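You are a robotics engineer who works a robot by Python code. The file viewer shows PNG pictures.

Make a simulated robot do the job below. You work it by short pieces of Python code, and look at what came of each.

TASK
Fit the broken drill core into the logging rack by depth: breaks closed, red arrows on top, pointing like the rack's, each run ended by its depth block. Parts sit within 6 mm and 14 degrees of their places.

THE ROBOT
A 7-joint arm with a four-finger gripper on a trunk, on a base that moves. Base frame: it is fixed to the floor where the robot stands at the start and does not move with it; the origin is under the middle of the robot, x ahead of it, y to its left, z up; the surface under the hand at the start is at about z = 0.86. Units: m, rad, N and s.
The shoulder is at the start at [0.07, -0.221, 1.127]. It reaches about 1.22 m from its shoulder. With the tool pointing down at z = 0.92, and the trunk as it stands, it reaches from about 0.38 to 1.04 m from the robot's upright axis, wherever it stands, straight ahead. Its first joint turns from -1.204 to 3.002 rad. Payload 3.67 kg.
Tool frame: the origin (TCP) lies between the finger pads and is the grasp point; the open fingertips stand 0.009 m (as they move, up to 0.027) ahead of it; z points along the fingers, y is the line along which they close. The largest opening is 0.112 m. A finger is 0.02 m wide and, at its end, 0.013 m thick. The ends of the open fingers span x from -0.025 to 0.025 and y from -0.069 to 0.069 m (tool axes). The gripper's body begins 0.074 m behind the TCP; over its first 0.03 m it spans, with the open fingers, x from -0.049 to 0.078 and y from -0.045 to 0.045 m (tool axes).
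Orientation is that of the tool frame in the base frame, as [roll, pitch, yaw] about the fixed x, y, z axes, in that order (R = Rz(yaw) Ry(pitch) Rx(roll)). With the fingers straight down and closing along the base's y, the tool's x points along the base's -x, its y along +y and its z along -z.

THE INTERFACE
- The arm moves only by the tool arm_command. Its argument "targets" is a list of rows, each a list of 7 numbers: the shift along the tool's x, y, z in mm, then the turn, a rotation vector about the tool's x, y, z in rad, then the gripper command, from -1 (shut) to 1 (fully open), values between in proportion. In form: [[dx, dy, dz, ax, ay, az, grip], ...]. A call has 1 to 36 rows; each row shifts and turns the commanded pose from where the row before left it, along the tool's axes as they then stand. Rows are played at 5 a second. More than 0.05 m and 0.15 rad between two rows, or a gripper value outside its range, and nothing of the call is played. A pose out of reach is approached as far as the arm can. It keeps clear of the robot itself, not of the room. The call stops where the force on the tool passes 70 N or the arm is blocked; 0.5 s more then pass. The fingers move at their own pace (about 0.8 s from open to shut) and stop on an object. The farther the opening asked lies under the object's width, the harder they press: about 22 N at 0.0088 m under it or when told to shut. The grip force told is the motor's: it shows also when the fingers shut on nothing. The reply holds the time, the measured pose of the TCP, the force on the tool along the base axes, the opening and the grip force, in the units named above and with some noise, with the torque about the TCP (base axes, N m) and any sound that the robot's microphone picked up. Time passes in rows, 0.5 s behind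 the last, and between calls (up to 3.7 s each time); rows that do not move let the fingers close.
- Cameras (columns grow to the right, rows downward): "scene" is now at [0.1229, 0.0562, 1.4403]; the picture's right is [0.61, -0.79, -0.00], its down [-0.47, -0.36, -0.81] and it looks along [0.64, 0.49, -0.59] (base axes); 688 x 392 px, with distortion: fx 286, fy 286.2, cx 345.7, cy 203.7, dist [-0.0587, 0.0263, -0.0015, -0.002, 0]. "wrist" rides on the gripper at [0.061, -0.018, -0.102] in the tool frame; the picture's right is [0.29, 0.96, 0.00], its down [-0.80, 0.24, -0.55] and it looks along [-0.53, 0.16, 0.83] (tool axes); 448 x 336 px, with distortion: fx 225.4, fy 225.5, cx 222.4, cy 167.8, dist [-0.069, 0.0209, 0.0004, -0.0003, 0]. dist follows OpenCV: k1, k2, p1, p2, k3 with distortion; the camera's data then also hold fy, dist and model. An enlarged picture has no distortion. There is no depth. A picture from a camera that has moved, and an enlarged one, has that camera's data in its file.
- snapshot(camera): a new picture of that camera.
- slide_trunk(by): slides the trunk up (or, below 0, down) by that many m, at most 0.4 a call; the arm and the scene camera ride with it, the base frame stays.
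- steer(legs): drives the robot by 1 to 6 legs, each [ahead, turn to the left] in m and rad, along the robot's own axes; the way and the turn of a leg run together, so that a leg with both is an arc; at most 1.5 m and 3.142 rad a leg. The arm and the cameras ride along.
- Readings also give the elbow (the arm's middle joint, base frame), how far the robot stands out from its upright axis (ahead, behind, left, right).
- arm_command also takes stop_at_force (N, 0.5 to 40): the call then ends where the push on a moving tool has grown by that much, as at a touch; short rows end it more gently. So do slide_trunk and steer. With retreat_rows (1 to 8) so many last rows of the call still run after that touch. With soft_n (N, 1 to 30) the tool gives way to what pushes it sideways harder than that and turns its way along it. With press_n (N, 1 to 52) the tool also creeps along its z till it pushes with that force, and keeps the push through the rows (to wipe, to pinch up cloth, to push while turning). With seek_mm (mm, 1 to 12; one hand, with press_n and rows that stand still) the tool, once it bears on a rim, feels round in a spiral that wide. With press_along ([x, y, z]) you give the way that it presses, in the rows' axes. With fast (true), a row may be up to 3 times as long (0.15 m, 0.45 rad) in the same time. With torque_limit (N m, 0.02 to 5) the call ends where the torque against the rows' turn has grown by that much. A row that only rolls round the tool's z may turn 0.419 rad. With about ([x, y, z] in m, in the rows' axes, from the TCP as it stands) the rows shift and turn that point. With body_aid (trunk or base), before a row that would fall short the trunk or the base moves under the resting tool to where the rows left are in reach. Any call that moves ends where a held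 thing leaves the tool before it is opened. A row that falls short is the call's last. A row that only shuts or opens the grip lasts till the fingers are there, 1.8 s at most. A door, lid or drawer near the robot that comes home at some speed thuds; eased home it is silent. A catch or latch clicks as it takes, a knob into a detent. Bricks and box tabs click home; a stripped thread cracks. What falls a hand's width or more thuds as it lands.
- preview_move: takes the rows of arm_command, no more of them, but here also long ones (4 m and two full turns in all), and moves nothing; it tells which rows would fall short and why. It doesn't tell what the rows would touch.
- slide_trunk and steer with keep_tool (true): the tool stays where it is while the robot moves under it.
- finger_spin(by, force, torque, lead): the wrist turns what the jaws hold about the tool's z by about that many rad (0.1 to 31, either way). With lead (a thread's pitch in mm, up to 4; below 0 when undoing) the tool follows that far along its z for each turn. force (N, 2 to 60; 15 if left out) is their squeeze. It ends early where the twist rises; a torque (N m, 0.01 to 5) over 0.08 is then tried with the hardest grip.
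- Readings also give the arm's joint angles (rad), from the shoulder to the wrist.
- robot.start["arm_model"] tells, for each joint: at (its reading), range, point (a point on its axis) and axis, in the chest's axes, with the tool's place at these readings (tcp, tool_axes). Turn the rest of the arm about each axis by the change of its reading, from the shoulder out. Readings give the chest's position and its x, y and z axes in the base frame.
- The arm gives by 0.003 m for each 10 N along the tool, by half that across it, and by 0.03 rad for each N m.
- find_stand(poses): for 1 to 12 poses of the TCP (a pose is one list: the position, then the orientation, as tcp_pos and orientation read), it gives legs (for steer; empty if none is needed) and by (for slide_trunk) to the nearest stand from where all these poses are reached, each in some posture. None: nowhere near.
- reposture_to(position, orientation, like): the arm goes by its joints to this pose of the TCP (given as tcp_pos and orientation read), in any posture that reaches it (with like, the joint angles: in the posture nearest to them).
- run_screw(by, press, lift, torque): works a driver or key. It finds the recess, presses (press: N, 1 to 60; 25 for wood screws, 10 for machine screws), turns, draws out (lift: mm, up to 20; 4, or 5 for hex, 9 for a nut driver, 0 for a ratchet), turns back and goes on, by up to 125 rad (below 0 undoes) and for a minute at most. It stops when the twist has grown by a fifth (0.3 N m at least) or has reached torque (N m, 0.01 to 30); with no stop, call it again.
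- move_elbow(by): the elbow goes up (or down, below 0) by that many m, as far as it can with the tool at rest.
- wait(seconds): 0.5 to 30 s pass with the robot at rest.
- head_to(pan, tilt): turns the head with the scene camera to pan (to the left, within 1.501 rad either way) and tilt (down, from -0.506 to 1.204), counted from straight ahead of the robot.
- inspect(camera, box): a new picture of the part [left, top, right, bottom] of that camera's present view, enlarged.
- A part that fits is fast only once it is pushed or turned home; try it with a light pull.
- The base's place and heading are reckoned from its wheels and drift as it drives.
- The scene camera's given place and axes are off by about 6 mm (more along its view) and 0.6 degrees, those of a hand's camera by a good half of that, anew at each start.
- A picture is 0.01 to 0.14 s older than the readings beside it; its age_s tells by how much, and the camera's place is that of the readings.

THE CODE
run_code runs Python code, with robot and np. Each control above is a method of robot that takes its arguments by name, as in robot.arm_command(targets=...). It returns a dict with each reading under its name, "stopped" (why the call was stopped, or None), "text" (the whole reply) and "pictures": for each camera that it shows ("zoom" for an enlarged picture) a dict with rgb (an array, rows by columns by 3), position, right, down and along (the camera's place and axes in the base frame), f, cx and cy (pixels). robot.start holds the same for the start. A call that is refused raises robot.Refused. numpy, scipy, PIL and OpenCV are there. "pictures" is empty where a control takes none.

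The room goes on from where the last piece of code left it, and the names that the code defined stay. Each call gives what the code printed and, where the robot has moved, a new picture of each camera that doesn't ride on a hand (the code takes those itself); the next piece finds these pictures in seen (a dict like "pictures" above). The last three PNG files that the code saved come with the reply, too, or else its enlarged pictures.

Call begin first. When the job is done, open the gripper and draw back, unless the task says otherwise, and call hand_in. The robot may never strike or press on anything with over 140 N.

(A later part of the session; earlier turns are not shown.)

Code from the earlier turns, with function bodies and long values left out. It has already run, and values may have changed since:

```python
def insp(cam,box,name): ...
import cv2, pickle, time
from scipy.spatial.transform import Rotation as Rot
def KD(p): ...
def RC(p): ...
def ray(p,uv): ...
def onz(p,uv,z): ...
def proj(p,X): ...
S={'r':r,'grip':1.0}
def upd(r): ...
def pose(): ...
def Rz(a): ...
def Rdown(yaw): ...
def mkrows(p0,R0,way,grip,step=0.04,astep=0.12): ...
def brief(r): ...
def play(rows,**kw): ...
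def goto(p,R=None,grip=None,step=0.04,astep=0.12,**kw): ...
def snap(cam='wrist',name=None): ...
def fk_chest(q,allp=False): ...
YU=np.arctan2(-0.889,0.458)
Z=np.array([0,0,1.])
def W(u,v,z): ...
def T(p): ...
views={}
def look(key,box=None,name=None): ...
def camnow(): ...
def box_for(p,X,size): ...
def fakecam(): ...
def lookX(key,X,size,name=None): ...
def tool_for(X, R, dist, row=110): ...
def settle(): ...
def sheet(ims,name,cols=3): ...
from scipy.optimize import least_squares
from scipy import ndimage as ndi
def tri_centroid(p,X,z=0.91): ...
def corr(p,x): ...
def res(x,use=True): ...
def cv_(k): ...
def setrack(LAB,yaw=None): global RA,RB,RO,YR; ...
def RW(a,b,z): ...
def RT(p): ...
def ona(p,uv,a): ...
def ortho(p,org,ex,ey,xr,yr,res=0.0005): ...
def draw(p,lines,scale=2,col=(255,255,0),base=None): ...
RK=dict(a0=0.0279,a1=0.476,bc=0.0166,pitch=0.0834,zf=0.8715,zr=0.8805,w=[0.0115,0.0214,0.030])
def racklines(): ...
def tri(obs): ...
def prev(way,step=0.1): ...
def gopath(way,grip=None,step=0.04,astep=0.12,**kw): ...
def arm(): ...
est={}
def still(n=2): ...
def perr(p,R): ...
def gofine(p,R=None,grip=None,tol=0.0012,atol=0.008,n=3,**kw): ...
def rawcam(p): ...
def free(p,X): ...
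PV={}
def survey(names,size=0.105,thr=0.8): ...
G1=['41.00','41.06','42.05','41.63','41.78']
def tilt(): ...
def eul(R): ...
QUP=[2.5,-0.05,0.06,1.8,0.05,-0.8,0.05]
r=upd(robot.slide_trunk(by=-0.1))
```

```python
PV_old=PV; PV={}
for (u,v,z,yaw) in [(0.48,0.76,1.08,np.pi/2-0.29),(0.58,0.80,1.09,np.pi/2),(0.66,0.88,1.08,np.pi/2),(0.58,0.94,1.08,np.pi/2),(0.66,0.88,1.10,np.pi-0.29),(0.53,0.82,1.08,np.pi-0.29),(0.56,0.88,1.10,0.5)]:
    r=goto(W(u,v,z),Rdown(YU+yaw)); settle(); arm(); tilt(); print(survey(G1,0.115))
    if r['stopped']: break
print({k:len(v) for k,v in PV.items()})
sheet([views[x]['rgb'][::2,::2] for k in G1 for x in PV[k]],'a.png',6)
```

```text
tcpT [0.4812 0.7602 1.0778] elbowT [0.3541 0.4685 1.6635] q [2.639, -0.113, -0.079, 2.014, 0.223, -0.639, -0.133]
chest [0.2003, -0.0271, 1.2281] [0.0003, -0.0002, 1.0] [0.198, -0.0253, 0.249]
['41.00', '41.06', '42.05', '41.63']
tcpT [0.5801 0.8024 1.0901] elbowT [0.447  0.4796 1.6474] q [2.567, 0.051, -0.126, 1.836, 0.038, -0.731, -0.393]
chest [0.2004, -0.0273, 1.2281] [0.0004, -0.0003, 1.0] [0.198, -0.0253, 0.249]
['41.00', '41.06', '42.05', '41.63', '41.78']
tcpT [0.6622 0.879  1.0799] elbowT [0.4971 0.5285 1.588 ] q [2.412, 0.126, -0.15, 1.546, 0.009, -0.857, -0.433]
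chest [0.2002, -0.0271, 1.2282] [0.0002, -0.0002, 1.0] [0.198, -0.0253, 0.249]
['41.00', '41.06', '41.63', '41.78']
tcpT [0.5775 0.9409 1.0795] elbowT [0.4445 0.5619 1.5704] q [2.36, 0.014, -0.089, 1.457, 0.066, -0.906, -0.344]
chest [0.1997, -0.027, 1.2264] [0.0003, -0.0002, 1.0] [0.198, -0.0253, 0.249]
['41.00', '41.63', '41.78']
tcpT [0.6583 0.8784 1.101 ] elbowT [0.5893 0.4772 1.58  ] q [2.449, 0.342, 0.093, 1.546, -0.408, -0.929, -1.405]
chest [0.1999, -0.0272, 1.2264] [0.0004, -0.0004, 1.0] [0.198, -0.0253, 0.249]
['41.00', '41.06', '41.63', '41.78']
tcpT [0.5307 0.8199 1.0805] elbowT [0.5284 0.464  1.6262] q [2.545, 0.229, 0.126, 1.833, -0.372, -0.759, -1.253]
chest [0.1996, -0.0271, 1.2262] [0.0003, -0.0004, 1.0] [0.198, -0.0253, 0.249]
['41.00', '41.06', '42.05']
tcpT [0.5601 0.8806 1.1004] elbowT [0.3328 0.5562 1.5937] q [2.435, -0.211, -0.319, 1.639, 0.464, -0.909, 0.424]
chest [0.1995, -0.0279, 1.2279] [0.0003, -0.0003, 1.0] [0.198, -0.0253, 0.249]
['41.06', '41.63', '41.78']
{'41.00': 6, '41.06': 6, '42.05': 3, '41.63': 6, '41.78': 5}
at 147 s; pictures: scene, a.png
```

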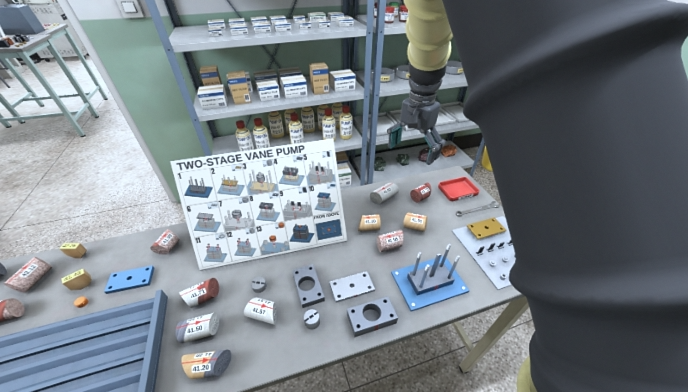

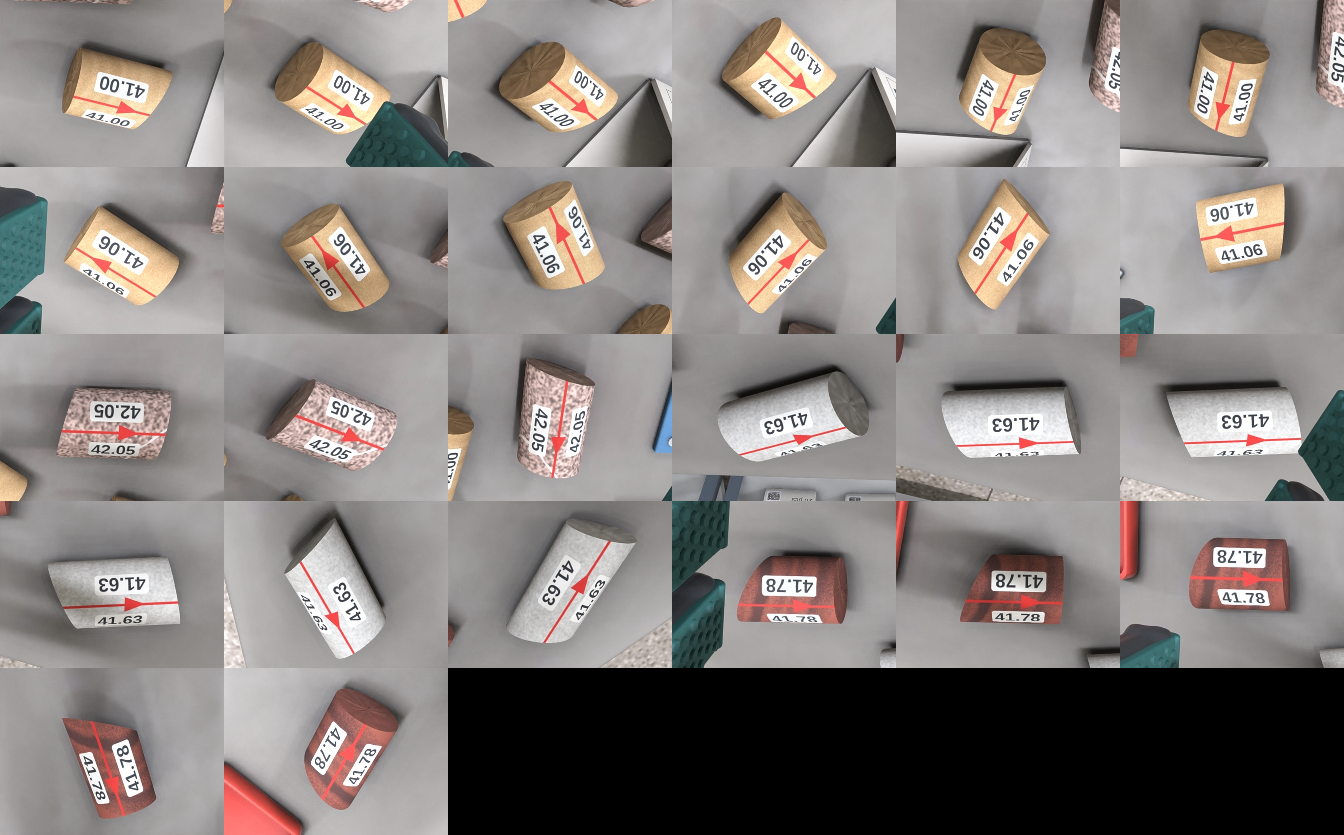

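```python
src='''
def redmap(p):
    im=p['rgb'].astype(np.float32)
    return im[...,0]-np.maximum(im[...,1],im[...,2])
def redline(p,X):
    rd=redmap(p); c0=proj(p,X)[0]; d=np.linalg.norm(X-p['position']); px=p['f']/d/1000
    yy,xx=np.mgrid[:rd.shape[0],:rd.shape[1]]; near=np.hypot(xx-c0[0],yy-c0[1])<25*px
    top=np.percentile(rd[near],99.3); m=rd>max(0.72*top,60)
    lab,n=ndi.label(ndi.binary_closing(m,iterations=1),np.ones((3,3))); best=None
    for k in range(1,n+1):
        mk=lab==k; sc=(mk&near).sum()
        if best is None or sc>best[0]: best=(sc,mk)
    ys,xs=np.nonzero(best[1]); P=np.c_[xs,ys].astype(float); c=P.mean(0)
    u,s,vt=np.linalg.svd(P-c,full_matrices=False); e=vt[0]; t=(P-c)@e
    dt=ndi.distance_transform_edt(best[1]); iy,ix=np.unravel_index(np.argmax(dt),dt.shape); ta=(np.array([ix,iy])-c)@e
    n_=np.abs((P-c)@vt[1]); wide=n_>0.55*n_.max(); tip=(n_>0.33*n_.max())&~wide
    sg=np.sign(t[tip].mean()-t[wide].mean()) if tip.any() else 1
    if sg<0: e=-e; t=-t; ta=-ta
    return c+e*t.min(),c+e*t.max(),c+e*ta
def frame(m):
    return Rz(m['yaw'])@Rot.from_rotvec([0,m.get('pitch',0),0]).as_matrix()@Rot.from_rotvec([m['roll'],0,0]).as_matrix()
def endpts(m,k,th):
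    r=m['r']; y=r*np.sin(th); z=r*np.cos(th); A,B=m['e'][k]
    s=(k-0.5)*m['L']+A*y+B*z
    return m['c']+np.c_[s,y,z]@frame(m).T
def endn(m,k):
    A,B=m['e'][k]; n=np.array([1,-A,-B])*(1 if k else -1); return frame(m)@n/np.linalg.norm(n)
def silth(m,p):
    o=frame(m).T@(p['position']-m['c']); a=np.arctan2(o[1],o[2]); b=np.arccos(m['r']/np.hypot(o[1],o[2])); return a,b
def curves(m,p,sel=None,n=36):
    a,b=silth(m,p); out=[]
    for j,sg in enumerate((-1,1)):
        th=np.array([a+sg*b]); P0=endpts(m,0,th)[0]; P1=endpts(m,1,th)[0]
        out.append(('s',P0+np.linspace(0.08,0.92,16)[:,None]*(P1-P0)))
    for k in (0,1):
        ce=m['c']+frame(m)[:,0]*(k-0.5)*m['L']; vis=endn(m,k)@(p['position']-ce)/np.linalg.norm(p['position']-ce)
        out.append(('e%d'%k,endpts(m,k,a+np.linspace(-b,b,20)*0.92)))
        use=(vis>0.15) if sel is None else sel[k]
        if use: out.append(('b%d'%k,endpts(m,k,a+np.pi+np.linspace(-1,1,16)*(np.pi-b)*0.9)))
    th=np.array([0.]); P0=endpts(m,0,th)[0]; P1=endpts(m,1,th)[0]
    out.append(('r',P0+np.linspace(0.05,0.95,14)[:,None]*(P1-P0)))
    return out
def pj(p,X):
    if p.get('dist') is not None and np.any(p['dist']): return proj(p,X)
    Xc=(X-p['position'])@p['_R']; return np.c_[Xc[:,0]/Xc[:,2]*p['f']+p['cx'],Xc[:,1]/Xc[:,2]*p['f']+p['cy']]
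def prep(key):
    p=cv_(key); p['_R']=RC(p)
    im=cv2.GaussianBlur(p['rgb'].astype(np.float32),(0,0),1.0); im=np.sqrt(im+5)*16
    p['_gx']=cv2.Sobel(im,cv2.CV_32F,1,0)/8; p['_gy']=cv2.Sobel(im,cv2.CV_32F,0,1)/8
    p['_rd']=cv2.GaussianBlur(redmap(p),(0,0),1.5)
    return p
def samp(im,P):
    return cv2.remap(im,P[...,0].astype(np.float32),P[...,1].astype(np.float32),cv2.INTER_LINEAR,borderValue=0)
def profile(p,uv,offs,kind):
    t=np.gradient(uv,axis=0); t/=np.linalg.norm(t,axis=1)[:,None]+1e-9; nn=np.c_[-t[:,1],t[:,0]]
    acc=0
    for dt in (-3,0,3):
        P=uv[:,None,:]+offs[None,:,None]*nn[:,None,:]+dt*t[:,None,:]
        if kind=='r': acc=acc+samp(p['_rd'],P)[...,None]
        else: acc=acc+samp(p['_gx'],P)*nn[:,None,0:1]+samp(p['_gy'],P)*nn[:,None,1:2]
    acc=acc/3
    return (np.clip(acc[...,0],0,None)/8 if kind=='r' else np.linalg.norm(acc,axis=-1)),nn
def score(m,ps,kinds,w=2):
    s=0; offs=np.arange(-w,w+1,1.0)
    for p in ps:
        for kind,P in curves(m,p):
            if kind in kinds:
                g,_=profile(p,pj(p,P),offs,kind); s+=np.minimum(g.max(1),14).sum()*(0.4 if kind[0]=='b' else 1)
    return s
def cp(m):
    q=dict(m); q['c']=np.array(m['c'],float); q['e']=np.array(m['e'],float); return q
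RAD=0.0238
def initfit(name,keys=None,X=None):
    ps=[prep(k) for k in (keys or PV[name])]; X=(est[name] if X is None else X)+Z*0.024
    rl=[redline(p,X) for p in ps]
    dirs=[]
    for p,l in zip(ps,rl):
        d=onz(p,l[1],X[2])[0]-onz(p,l[0],X[2])[0]; dirs.append(d/np.linalg.norm(d))
    dirs=np.array(dirs); ref=np.median(dirs,0)
    rl=[l if d@ref>0 else (l[1],l[0],l[2]) for l,d in zip(rl,dirs)]
    def rtri(i):
        ob=[(p,l[i]) for p,l in zip(ps,rl)]
        while True:
            P=tri(ob); e=[np.linalg.norm(np.cross(ray(p,uv)[0],P-p['position'])) for p,uv in ob]
            if max(e)<0.002 or len(ob)<=2: return P
            ob.pop(int(np.argmax(e)))
    A,B=rtri(0),rtri(1); d=B-A
    m=dict(yaw=np.arctan2(d[1],d[0]),pitch=0.,roll=0.,r=RAD,L=np.linalg.norm(d[:2]),e=np.zeros((2,2)))
    mid=(A+B)/2; best=None
    for ro in np.radians(np.arange(-50,51,2)):
        m['roll']=ro; m['c']=mid-frame(m)[:,2]*m['r']; s=score(m,ps,['s'])
        if best is None or s>best[0]: best=(s,cp(m))
    m=best[1]
    for k in (0,1):
        best=None; base=cp(m)
        for A_ in np.arange(-0.7,0.71,0.07):
            for B_ in np.arange(-0.7,0.71,0.07):
                if np.hypot(A_,B_)>0.8: continue
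                q=cp(base); q['e'][k]=(A_,B_); sh=-B_*q['r']
                q['L']+=sh*(1 if k else -1); q['c']+=frame(q)[:,0]*sh/2
                s=score(q,ps,['e%d'%k,'b%d'%k])
                if best is None or s>best[0]: best=(s,q)
        m=best[1]
    return m,ps
def refine(m,ps,shape=True,pitch=False,fitr=False,wins=(9,6,4,3),kinds=None,zprior=None,mask=None,sig=0.5):
    m=cp(m); nv=len(ps); off=np.zeros((nv,2))
    def unpack(x,m0):
        q=cp(m0); q['c']=m0['c']+x[:3]/1000; q['yaw']=m0['yaw']+x[3]/30; q['roll']=m0['roll']+x[4]/24
        if pitch: q['pitch']=m0.get('pitch',0)+x[5]/30
        if fitr: q['r']=m0['r']+x[6]/1000
        if shape: q['L']=m0['L']+x[7]/1000; q['e']=m0['e']+x[8:12].reshape(2,2)/24
        return q
    for w in wins:
        T_=[]
        for i,p in enumerate(ps):
            cs=curves(m,p); sel=[any(k=='b%d'%j for k,_ in cs) for j in (0,1)]; px=p['f']/np.linalg.norm(m['c']-p['position'])/1000; tl=[]
            for kind,P in cs:
                uv=pj(p,P)+off[i]*px; ww=w*max(1,px/3); offs=np.arange(-ww,ww+0.1,0.5); g,nn=profile(p,uv,offs,kind)
                gs=ndi.uniform_filter1d(g,3,axis=0)*np.exp(-0.5*(offs/(ww*1.2))**2)
                j=gs.argmax(1); gm=g[np.arange(len(j)),j]
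                h,wd=p['rgb'].shape[:2]
                ok=(uv[:,0]>4)&(uv[:,0]<wd-4)&(uv[:,1]>4)&(uv[:,1]<h-4)&(j>0)&(j<len(offs)-1)
                ok&=free(p,P) if mask is None else mask(p,P,kind)
                if kinds is not None and kind not in kinds: ok&=False
                wt=np.clip((gm-1.5)/6,0,1)*ok*(0.5 if kind[0]=='b' else 1.5 if kind=='r' else 1)
                tl.append((uv+nn*offs[j][:,None],nn,wt))
            T_.append((sel,px,tl))
        m0=cp(m)
        def f(x):
            q=unpack(x,m0); o=[]
            for i,p in enumerate(ps):
                sel,px,tl=T_[i]
                for (kind,P),(tg,nn,wt) in zip(curves(q,p,sel),tl):
                    o.append((((pj(p,P)-tg)/px+x[12+2*i:14+2*i])*nn).sum(1)*wt)
            return np.concatenate(o)
        def g(x):
            e=f(x); e=np.sign(e)*np.sqrt(2*0.09*(np.sqrt(1+e*e/0.09)-1))
            ex=[(m0['c'][2]*1000+x[2]-zprior*1000)*1.0] if zprior else []
            return np.r_[e,x[12:]*0.3/sig*2,x[:12]*0.02,ex]
        s=least_squares(g,np.r_[np.zeros(12),off.ravel()],max_nfev=12)
        m=unpack(s.x,m0); off=s.x[12:].reshape(-1,2); e=f(s.x)
    m['rms']=np.sqrt((e**2).sum()/max(1,(e!=0).sum())); m['off']=off
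    return m
def overlay(m,p,off=None,scale=1):
    im=p['rgb'].copy() if scale==1 else cv2.resize(p['rgb'],None,fx=scale,fy=scale); px=p['f']/np.linalg.norm(m['c']-p['position'])/1000
    for kind,P in curves(m,p):
        uv=(pj(p,P)+(0 if off is None else off*px)+0.5)*scale-0.5
        for q in uv:
            if np.abs(q).max()<3000: cv2.circle(im,(int(q[0]*16),int(q[1]*16)),22,(0,255,0) if kind!='r' else (0,255,255),-1,cv2.LINE_AA,4)
    return im
def desc(n,m,F=None):
    F=F or T
    print(n,'c',F(m['c']),'yaw(rack) %.1f roll %.1f pitch %.1f r %.1f L %.1f'%(np.degrees((m['yaw']-YR+np.pi)%(2*np.pi)-np.pi),np.degrees(m['roll']),np.degrees(m.get('pitch',0)),m['r']*1000,m['L']*1000),'e',m['e'].ravel().round(2),'rms %.2f'%m.get('rms',0))
'''
open('fit.py','w').write(src); exec(src)
M={}; ims=[]
t_=time.time()
for n in G1:
    m,ps=initfit(n); desc(n,m); m=refine(m,ps,fitr=True); desc(n,m); M[n]=m
    ims+=[overlay(m,p,o) for p,o in list(zip(ps,m['off']))[::max(1,len(ps)//3)][:3]]
print(time.time()-t_)
sheet(ims,'a.png',3)
```

```text
41.00 c [0.4293 0.8484 0.8826] yaw(rack) 167.3 roll 0.0 pitch 0.0 r 23.8 L 59.0 e [ 0.    0.    0.28 -0.21] rms 0.00
41.00 c [0.4295 0.8485 0.8822] yaw(rack) 167.2 roll -0.1 pitch 0.0 r 23.7 L 59.2 e [ 0.   -0.    0.29 -0.19] rms 0.15
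41.06 c [0.5678 0.8033 0.8819] yaw(rack) -33.3 roll 0.0 pitch 0.0 r 23.8 L 59.9 e [ 0.28 -0.21  0.14 -0.21] rms 0.00
41.06 c [0.5675 0.8036 0.8818] yaw(rack) -33.3 roll 0.4 pitch 0.0 r 23.7 L 59.5 e [ 0.28 -0.22  0.12 -0.17] rms 0.08
42.05 c [0.4649 0.7609 0.8838] yaw(rack) -179.5 roll 0.0 pitch 0.0 r 23.8 L 55.3 e [ 0.28 -0.07 -0.07  0.56] rms 0.00
42.05 c [0.4642 0.761  0.8839] yaw(rack) -179.5 roll -0.1 pitch 0.0 r 23.2 L 56.6 e [ 0.28 -0.09 -0.08  0.53] rms 0.30
41.63 c [0.5298 0.962  0.8822] yaw(rack) -157.9 roll 0.0 pitch 0.0 r 23.8 L 78.8 e [-0.42  0.   -0.28 -0.07] rms 0.00
41.63 c [0.5297 0.9618 0.8823] yaw(rack) -158.1 roll 0.1 pitch 0.0 r 23.8 L 79.3 e [-0.42 -0.02 -0.26 -0.06] rms 0.13
41.78 c [0.6531 0.9198 0.8823] yaw(rack) -162.5 roll 0.0 pitch 0.0 r 23.8 L 59.3 e [ 0.42 -0.21  0.    0.  ] rms 0.00
41.78 c [0.6527 0.9195 0.8828] yaw(rack) -162.4 roll 0.3 pitch 0.0 r 23.7 L 59.0 e [ 0.44 -0.25 -0.    0.  ] rms 0.13
33.60487127304077
at 147 s; pictures: a.png
```

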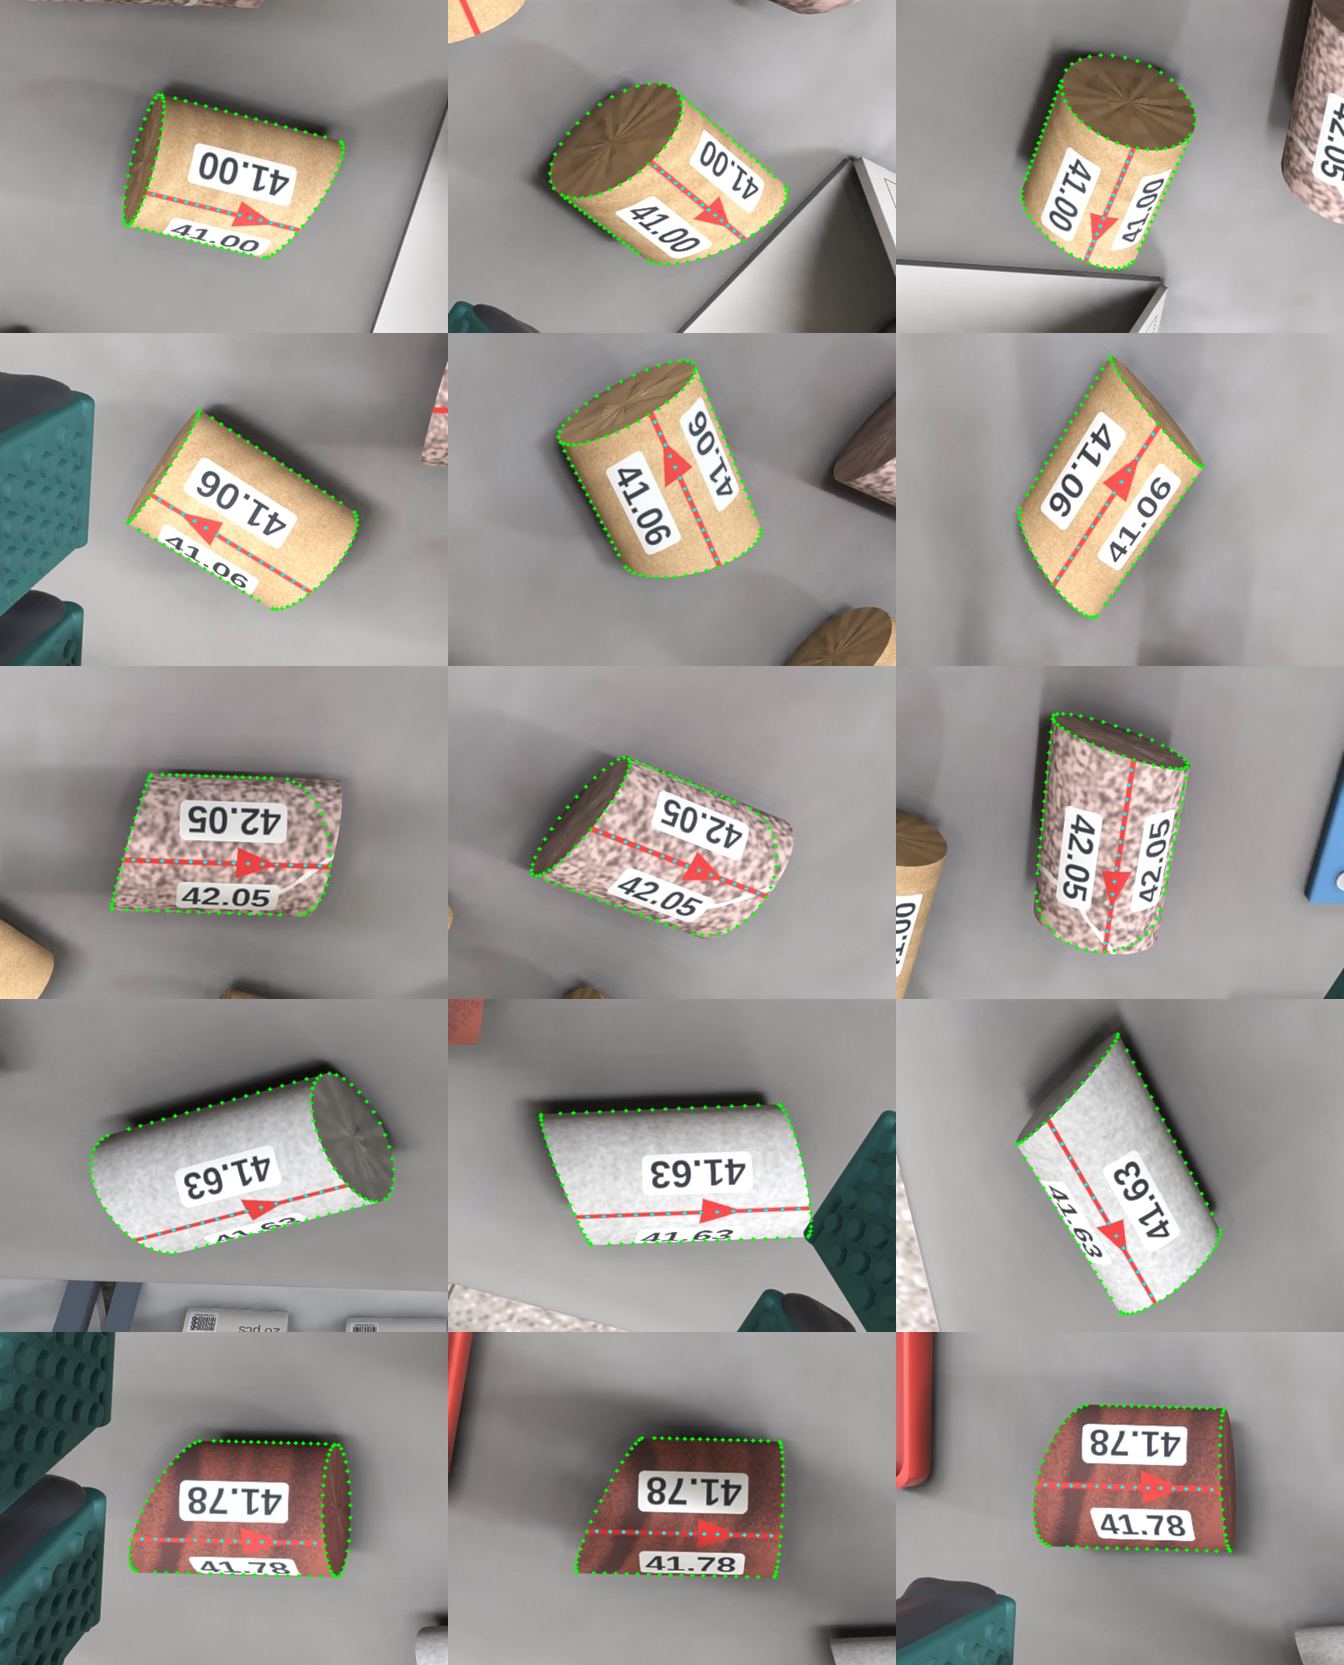

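```python
src2='''
def profile(p,uv,offs,kind):
    t=np.gradient(uv,axis=0); t/=np.linalg.norm(t,axis=1)[:,None]+1e-9; nn=np.c_[-t[:,1],t[:,0]]
    acc=0
    P0=uv[:,None,:]+offs[None,:,None]*nn[:,None,:]
    for dt in (-3,0,3):
        P=P0+dt*t[:,None,:]
        if kind=='r': acc=acc+samp(p['_rd'],P)[...,None]
        else: acc=acc+samp(p['_gx'],P)*nn[:,None,0:1]+samp(p['_gy'],P)*nn[:,None,1:2]
    acc=acc/3
    if kind=='r': return np.clip(acc[...,0],0,None)/8,nn
    if '_tx' not in p: p['_tx']=cv2.blur(np.sqrt((p['_gx']**2+p['_gy']**2).sum(-1)),(7,7))
    tx=np.minimum(samp(p['_tx'],P0+7.5*nn[:,None,:]),samp(p['_tx'],P0-7.5*nn[:,None,:]))
    return np.linalg.norm(acc,axis=-1)/(1+(tx/3.5)**2),nn
'''
open('fit2.py','w').write(src2); exec(src2)
ims=[]
for n in ['42.05','41.78']:
    m,ps=initfit(n); desc(n,m); m=refine(m,ps); desc(n,m); M[n]=m
    ims+=[overlay(m,p,o) for p,o in list(zip(ps,m['off']))[::max(1,len(ps)//3)][:3]]
sheet(ims,'a.png',3)
r=upd(robot.head_to(pan=0.5,tilt=0.8))
```

```text
42.05 c [0.4574 0.7602 0.8838] yaw(rack) -179.5 roll 2.0 pitch 0.0 r 23.8 L 70.2 e [ 0.28 -0.07  0.07 -0.07] rms 0.00
42.05 c [0.4571 0.7606 0.8814] yaw(rack) -179.6 roll 1.3 pitch 0.0 r 23.8 L 69.3 e [ 0.27 -0.1   0.11  0.01] rms 0.35
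41.78 c [0.6531 0.9198 0.8823] yaw(rack) -162.5 roll 0.0 pitch 0.0 r 23.8 L 59.3 e [ 0.42 -0.21  0.    0.  ] rms 0.00
41.78 c [0.6527 0.9197 0.8819] yaw(rack) -162.5 roll 0.3 pitch 0.0 r 23.8 L 59.0 e [ 0.43 -0.25 -0.    0.01] rms 0.13
at 148 s; pictures: scene, a.png
```

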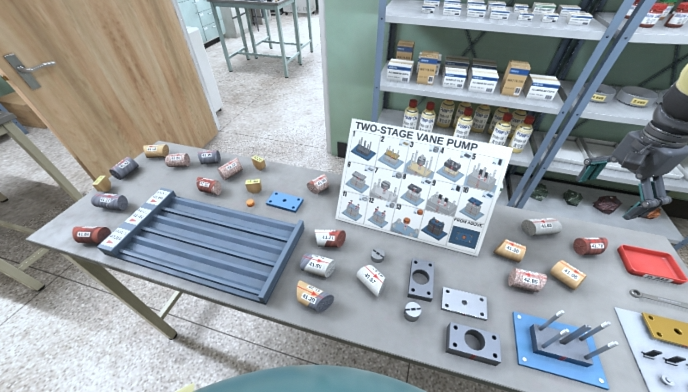

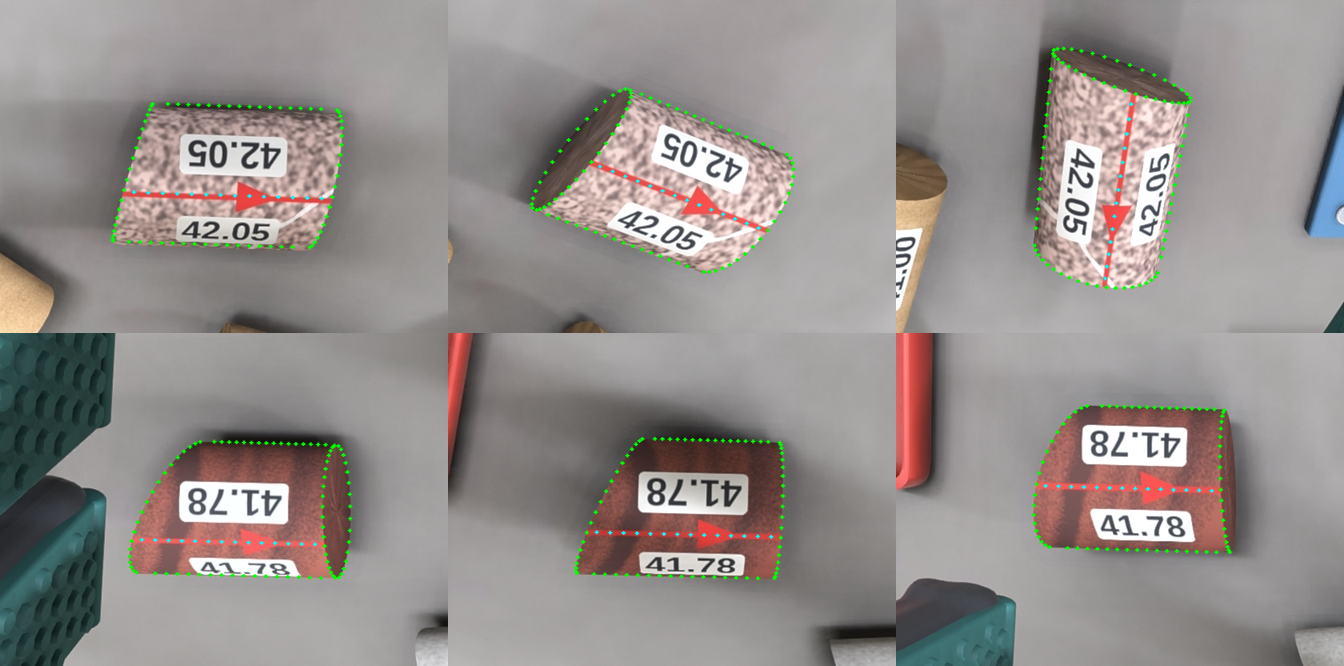

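```python
def G(w): return float(np.clip(w/0.056-1,-1,1))
def setgrip(w):
    S['grip']=G(w); return upd(robot.arm_command(targets=[[0,0,0,0,0,0,S['grip']]]))
r=goto(W(0.5,0.78,1.12),Rdown(YU+np.pi/2))
r=setgrip(0.048); still(2); brief(S['r']); look('fg48')
r=setgrip(0.072); still(2); brief(S['r']); look('fg72')
sheet([cv2.resize(views[k]['rgb'],None,fx=2,fy=2,interpolation=cv2.INTER_CUBIC) for k in ('fg48','fg72')],'a.png',2)
for yaw in (YR,YR+np.pi):
  for (a,b) in [(0.42,0.1),(0.33,0.1),(0.42,0.017),(0.33,0.017),(0.42,-0.067),(0.33,-0.067)]:
    print(round(yaw,2),a,b,prev([(W(0.2,0.68,1.08),Rdown(YU+np.pi/2)),(RW(a,b,1.02),Rdown(yaw)),(RW(a,b,0.91),Rdown(yaw))],0.2)[:150])
```

```text
t 151.9 p [0.921, -0.0892, 1.1195] o [-3.139, 0.003, -2.659] F [-0.8, 0.7, -0.6] w 0.0478 gf 0.1 stop None
t 153.0 p [0.9213, -0.0894, 1.1192] o [-3.139, 0.003, -2.659] F [0.4, -0.3, -0.3] w 0.0716 gf 0.0 stop None
-1.12 0.42 0.1 would fall short: row 7 (row 7: joint 2, 7 at its end (1 is at the shoulder); short by 0.05 m and 0.017 rad; another posture of the arm reaches the la
-1.12 0.33 0.1 would fall short: row 6, 7 (row 6: joint 2 at its end (1 is at the shoulder); short by 0.05 m and 0.157 rad; no clear posture reaches the last pose fr
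-1.12 0.42 0.017 would fall short: row 6, 7 (row 6: the arm would meet the robot's body; short by 0.028 m and 0.105 rad; another posture of the arm reaches the last po
-1.12 0.33 0.017 would fall short: row 6, 7 (row 6: joint 2, 7 at its end (1 is at the shoulder); short by 0.061 m and 0.192 rad; no clear posture reaches the last pos
-1.12 0.42 -0.067 would fall short: row 6, 7 (row 6: the arm would meet the robot's body; short by 0.063 m and 0.227 rad; another posture of the arm reaches the last po
-1.12 0.33 -0.067 would fall short: row 6, 7 (row 6: the arm would meet the robot's body; short by 0.098 m and 0.297 rad; no clear posture reaches the last pose from he
2.02 0.42 0.1 every row is in reach
2.02 0.33 0.1 would fall short: row 6, 7 (row 6: joint 2 at its end (1 is at the shoulder); short by 0.05 m and 0.14 rad; no clear posture reaches the last pose fro
2.02 0.42 0.017 every row is in reach
2.02 0.33 0.017 would fall short: row 6, 7 (row 6: joint 2 at its end (1 is at the shoulder); short by 0.047 m and 0.14 rad; no clear posture reaches the last pose fr
2.02 0.42 -0.067 every row is in reach
2.02 0.33 -0.067 would fall short: row 6, 7 (row 6: joint 2 at its end (1 is at the shoulder); short by 0.058 m and 0.157 rad; no clear posture reaches the last pose f
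at 153 s; pictures: scene, a.png
```

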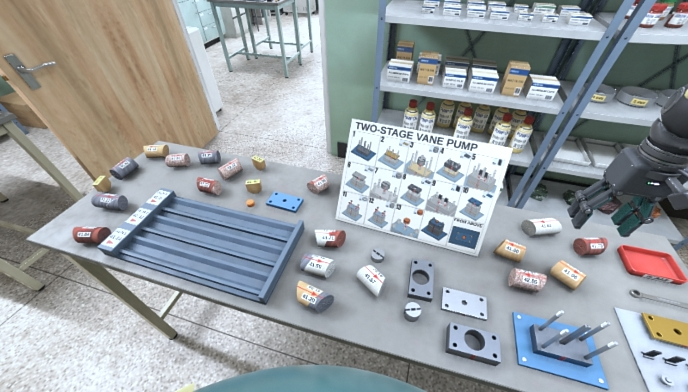

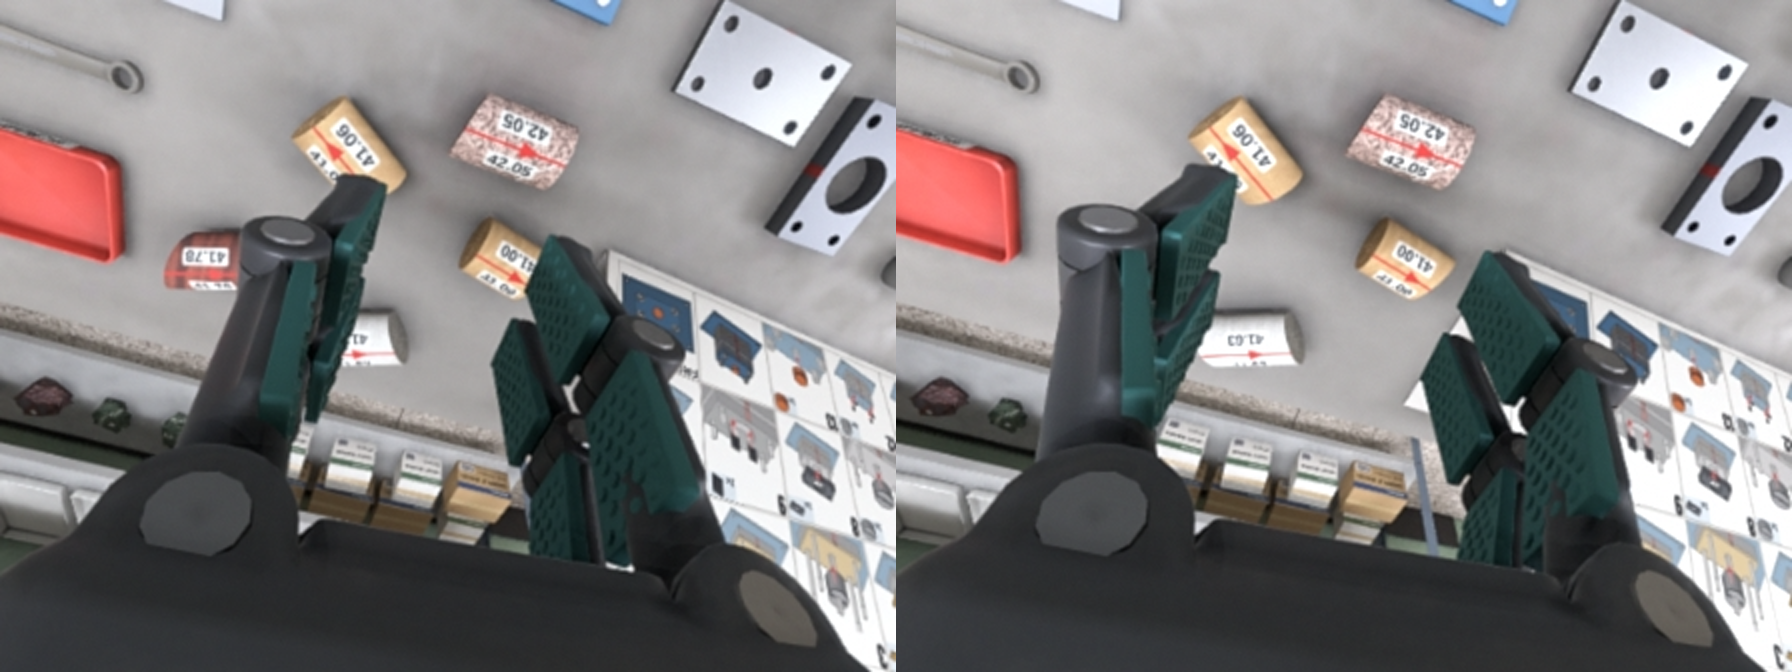

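```python
def tool_on_y(key,uv,y):
    p=cv_(key); o=p['Rt'].T@(p['position']-p['tcp']); v=ray(p,uv)@p['Rt']
    return o+v*((y-o[1])/v[:,1])[:,None]
print(tool_on_y('fg48',np.array([(546,237),(527,272),(610,317),(578,373),(511,321),(492,358),(552,415),(522,467)])/2-0.25,0.0239))
print(tool_on_y('fg72',np.array([(593,252),(561,305),(666,338),(632,402)])/2-0.25,0.0358))
print(tool_on_y('g0',np.array([(335,147),(317,174)]),0.056))
setgrip(0.112)
r=upd(robot.steer(legs=[[0,0.40]],keep_tool=True)); brief(r); arm(); tilt()
for yaw in (YR,YR+np.pi):
  for (a,b) in [(0.42,0.1),(0.33,0.1),(0.42,0.017),(0.33,0.017),(0.42,-0.067),(0.33,-0.067)]:
    print(round(yaw,2),a,b,prev([(W(0.2,0.72,1.08),Rdown(YU+np.pi/2)),(RW(a,b,1.02),Rdown(yaw)),(RW(a,b,0.91),Rdown(yaw))],0.2)[:150])
```

```text
[[ 0.0231  0.0239  0.0248]
 [ 0.01    0.0239  0.0276]
 [ 0.0288  0.0239 -0.0283]
 [ 0.0154  0.0239 -0.0288]
 [-0.0051  0.0239  0.0219]
 [-0.0218  0.0239  0.0237]
 [ 0.0032  0.0239 -0.0287]
 [-0.0135  0.0239 -0.0294]]
[[ 0.0254  0.0358  0.0174]
 [ 0.0059  0.0358  0.0201]
 [ 0.0285  0.0358 -0.0295]
 [ 0.0142  0.0358 -0.0322]]
[[0.0276 0.056  0.0079]
 [0.0088 0.056  0.008 ]]
t 157.9 p [0.9221, -0.0869, 1.1203] o [3.137, 0.003, -2.659] F [-0.1, 0.5, -0.1] w 0.1116 gf 0.0 stop None
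tcpT [0.4996 0.7799 1.1203] elbowT [0.3819 0.481  1.7002] q [2.813, 0.154, -0.499, 2.131, 0.052, -0.649, -0.396]
chest [0.1997, -0.0272, 1.2285] [0.0005, -0.0002, 1.0] [0.1995, -0.0293, 0.648]
-1.12 0.42 0.1 would fall short: row 4 (row 4: the arm would meet the robot's body; short by 0.023 m and 0.087 rad; another posture of the arm reaches the last pose;
-1.12 0.33 0.1 would fall short: row 4 (row 4: the arm would meet the robot's body; short by 0.063 m and 0.209 rad; another posture of the arm reaches the last pose;
-1.12 0.42 0.017 would fall short: row 4, 7 (row 4: the arm would meet the robot's body; short by 0.019 m and 0.07 rad; another posture of the arm reaches the last pos
-1.12 0.33 0.017 would fall short: row 4, 6, 7 (row 4: the arm would meet the robot's body; short by 0.029 m and 0.087 rad; another posture of the arm reaches the last
-1.12 0.42 -0.067 would fall short: row 4, 6, 7 (row 4: the arm would meet the robot's body; short by 0.021 m and 0.07 rad; another posture of the arm reaches the last 
-1.12 0.33 -0.067 would fall short: row 4, 6, 7 (row 4: the arm would meet the robot's body; short by 0.033 m and 0.105 rad; another posture of the arm reaches the last
2.02 0.42 0.1 every row is in reach
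2.02 0.33 0.1 every row is in reach
2.02 0.42 0.017 every row is in reach
2.02 0.33 0.017 every row is in reach
2.02 0.42 -0.067 every row is in reach
2.02 0.33 -0.067 every row is in reach
at 158 s; pictures: scene
```

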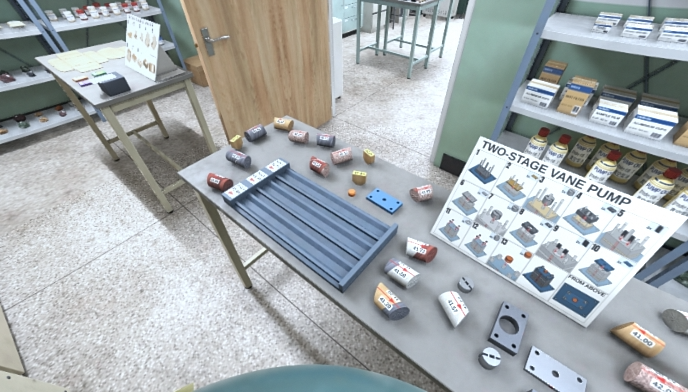

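```python
src3='''
def rackcurves(RK,pose_,p,arange=None):
    o,yaw,dz=pose_; ea=np.array([np.cos(yaw),np.sin(yaw),0]); eb=np.array([-ea[1],ea[0],0]); out=[]
    cb=(p['position']-o)@eb; ca=(p['position']-o)@ea; cz=p['position'][2]
    A=np.linspace(*(arange or (0.06,0.44)),40)
    for k in (-1,0,1):
        b=RK['bc']+k*RK['pitch']; w=RK['w']
        for sg in (-1,1):
            for j,z in ((0,RK['zf']),(1,RK['zr']),(2,RK['zr'])):
                bb=b+sg*w[j]
                if j==0 and sg*(cb-bb)/(cz-z)>0.8: continue
                if j==2 and 0<sg*(cb-bb)/(cz-z)<0.3: continue
                out.append(o+A[:,None]*ea+bb*eb+(z+dz)*Z)
    B=np.linspace(-0.09,0.125,30)
    for a in (RK['a0'],RK['ah'],RK['a1'],RK['af']):
        out.append(o+a*ea+B[:,None]*eb+(RK['zw']+dz)*Z)
    return out
def okpts(p,P,uv):
    h,wd=p['rgb'].shape[:2]
    return (uv[:,0]>8)&(uv[:,0]<wd-8)&(uv[:,1]>8)&(uv[:,1]<h-8)&free(p,P)
def rackfit(ps,pose0,geom=False,coarse=0,wins=(3,2,1.5),arange=None,fitz=True):
    RK_=dict(RK); o,yaw,dz=pose0; o=np.array(o,float)
    def un(x):
        K=dict(RK_); y2=yaw+x[2]/250
        piv=o+0.25*np.array([np.cos(yaw),np.sin(yaw),0])
        o2=piv+np.r_[x[:2]/1000,0]-0.25*np.array([np.cos(y2),np.sin(y2),0])
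        if geom:
            K['w']=np.array(RK_['w'])+x[4:7]/1000; K['zf']+=x[7]/1000; K['zr']+=x[8]/1000; K['pitch']+=x[9]/1000
            K['ah']+=x[10]/1000; K['a1']+=x[11]/1000; K['af']+=x[12]/1000
        return K,(o2,y2,dz+(x[3]/1000 if fitz else 0))
    x=np.zeros(13); nv=len(ps); off=np.zeros(2*nv)
    for w in wins:
        K,po=un(x); TT=[]
        for i,p in enumerate(ps):
            tl=[]
            for P in rackcurves(K,po,p,arange):
                dep=(P-p['position'])@np.array(p['along'])
                if (dep<0.03).any(): P=np.where((dep<0.03)[:,None],P[np.argmax(dep)]+1e-4*np.random.randn(*P.shape),P)
                px=p['f']/np.clip(dep,0.03,9)/1000; uv=pj(p,P)+off[2*i:2*i+2]*px[:,None]; ok=okpts(p,P,uv)&(dep>0.03)
                if ok.sum()<2: tl.append(None); continue
                ww=max(2,w*np.median(px[ok])); offs=np.arange(-ww,ww+0.1,0.33); g,nn=profile(p,uv,offs,'s')
                gs=ndi.uniform_filter1d(g*ok[:,None],3,axis=0)*np.exp(-0.5*(offs/(ww*1.2))**2); j=gs.argmax(1); gm=g[np.arange(len(j)),j]
                ok&=(j>0)&(j<len(offs)-1)
                tl.append((ok,(uv+nn*offs[j][:,None])[ok],nn[ok],np.clip((gm-0.7)/3,0,1)[ok],px[ok]))
            TT.append(tl)
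        po_sel=po; K_sel=K
        def f(y):
            K,po=un(y[:13]); out=[]
            for i,p in enumerate(ps):
                cs=rackcurves(K,po,p,arange)
                if len(cs)!=len(TT[i]): cs=rackcurves(K_sel,po_sel,p,arange)
                for P,t in zip(cs,TT[i]):
                    if t is None or not t[0].any(): continue
                    ok,tg,nn,wt,px=t
                    out.append((((pj(p,P[ok])-tg)/px[:,None]+y[13+2*i:15+2*i])*nn).sum(1)*wt)
            return np.concatenate(out)
        def g(y):
            e=f(y); e=np.sign(e)*np.sqrt(2*0.09*(np.sqrt(1+e*e/0.09)-1)); return np.r_[e,y[13:]*2,y[:13]*0.05]
        s=least_squares(g,np.r_[x,off],max_nfev=8); x=s.x[:13]; off=s.x[13:]
    e=f(s.x); K,po=un(x); print('rack rms %.2f n %d'%(np.sqrt(np.mean(e**2)),len(e)),'dx',x[:4].round(2),'off',np.abs(off).max().round(2))
    return K,po
def usepose(po):
    global RO,YR,RA,RB,RDZ
    RO=np.array(po[0]); YR=po[1]; RDZ=po[2]; RA=np.array([np.cos(YR),np.sin(YR),0]); RB=np.array([-RA[1],RA[0],0])
def rackov(p,scale=2): return draw(p,rackcurves(RK,(RO,YR,RDZ),p),scale)
'''
open('fit3.py','w').write(src3); exec(src3)
p=cv_('c4_1'); print(RT(onz(p,[(224,70),(224,262)],0.898)))
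RK.update(ah=-0.016,af=0.485,zw=0.898); RDZ=0.0
ps=[prep(k) for k in ['f1a','f2a','h1a','h1b','h2a','h2b','h2','c4','c1','c6','c7','f1','c4_1','c0_1']]
K,po=rackfit(ps,(RO,YR,0.0),geom=True,fitz=False); print(K,po,RO,YR)
```

```text
[[ 0.0274  0.003   0.898 ]
 [-0.0221  0.0015  0.898 ]]
rack rms 0.45 n 2123 dx [1.34 1.33 0.07 0.  ] off 1.43
{'a0': 0.0279, 'a1': np.float64(0.47190568632000074), 'bc': 0.0166, 'pitch': np.float64(0.08424704654239575), 'zf': np.float64(0.8690733903477307), 'zr': np.float64(0.8794440821102595), 'w': array([0.0108, 0.0211, 0.0299]), 'ah': np.float64(-0.018934900880441623), 'af': np.float64(0.48544241559788), 'zw': 0.898} (array([0.2996, 0.8758, 0.    ]), np.float64(-1.1207300979501995), 0.0) [0.2983 0.8745 0.    ] -1.120999550420786
at 158 s; pictures: none, as the robot has not moved
```

```python
RK=dict(K); RK['ah']=-0.0205; usepose(po); RK_old=(RO.copy(),YR)
PV={}
for n in G1: est[n]=M[n]['c']
for (u,v,z,yaw) in [(0.48,0.76,1.08,np.pi/2-0.29),(0.64,0.88,1.08,np.pi/2),(0.55,0.83,1.08,np.pi-0.29)]:
    r=goto(W(u,v,z),Rdown(YU+yaw)); settle(); tilt(); print(survey(G1,0.115))
    if r['stopped']: break
RP=Rdown(YR+np.pi)
r=gopath([(W(0.45,0.72,1.10),Rdown(YU+np.pi-0.29)),(W(0.1,0.72,1.10),Rdown(YU+np.pi-0.29)),(RW(0.47,0.03,1.06),Rdown(YR+np.pi-0.29))]); settle(); arm(); tilt()
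look('r1',None,'w.png'); look('r1a',[100,0,340,180])
r=goto(RW(0.36,0.03,1.06),Rdown(YR+np.pi-0.6)); settle(); arm()
look('r2'); look('r2a',[100,0,340,180]); lookX('r2b',RW(0,0,0.898),0.22)
sheet([rackov(cv_(k)) for k in ['r1','r1a','r2','r2b']],'a.png',2)
```

```text
chest [0.1998, -0.0263, 1.2285] [0.0004, -0.0002, 1.0] [0.1995, -0.0293, 0.648]
['41.00', '41.06', '42.05', '41.63']
chest [0.199, -0.027, 1.2278] [0.0002, -0.0002, 1.0] [0.1995, -0.0293, 0.648]
['41.00', '41.06', '42.05', '41.63', '41.78']
chest [0.1992, -0.0272, 1.2278] [0.0004, -0.0003, 1.0] [0.1995, -0.0293, 0.648]
['41.00', '41.06', '42.05']
tcpT [-0.1695  0.6837  1.0623] elbowT [0.1284 0.5402 1.633 ] q [2.566, -0.234, 0.71, 1.894, -0.332, -0.693, -0.103]
chest [0.1987, -0.0262, 1.2277] [0.0003, -0.0001, 1.0] [0.1995, -0.0293, 0.648]
tcpT [-0.2829  0.6895  1.0587] elbowT [0.1463 0.6831 1.4977] q [2.159, -0.129, 1.084, 1.642, -0.935, -1.054, 0.677]
at 173 s; pictures: scene, w.png, a.png
```

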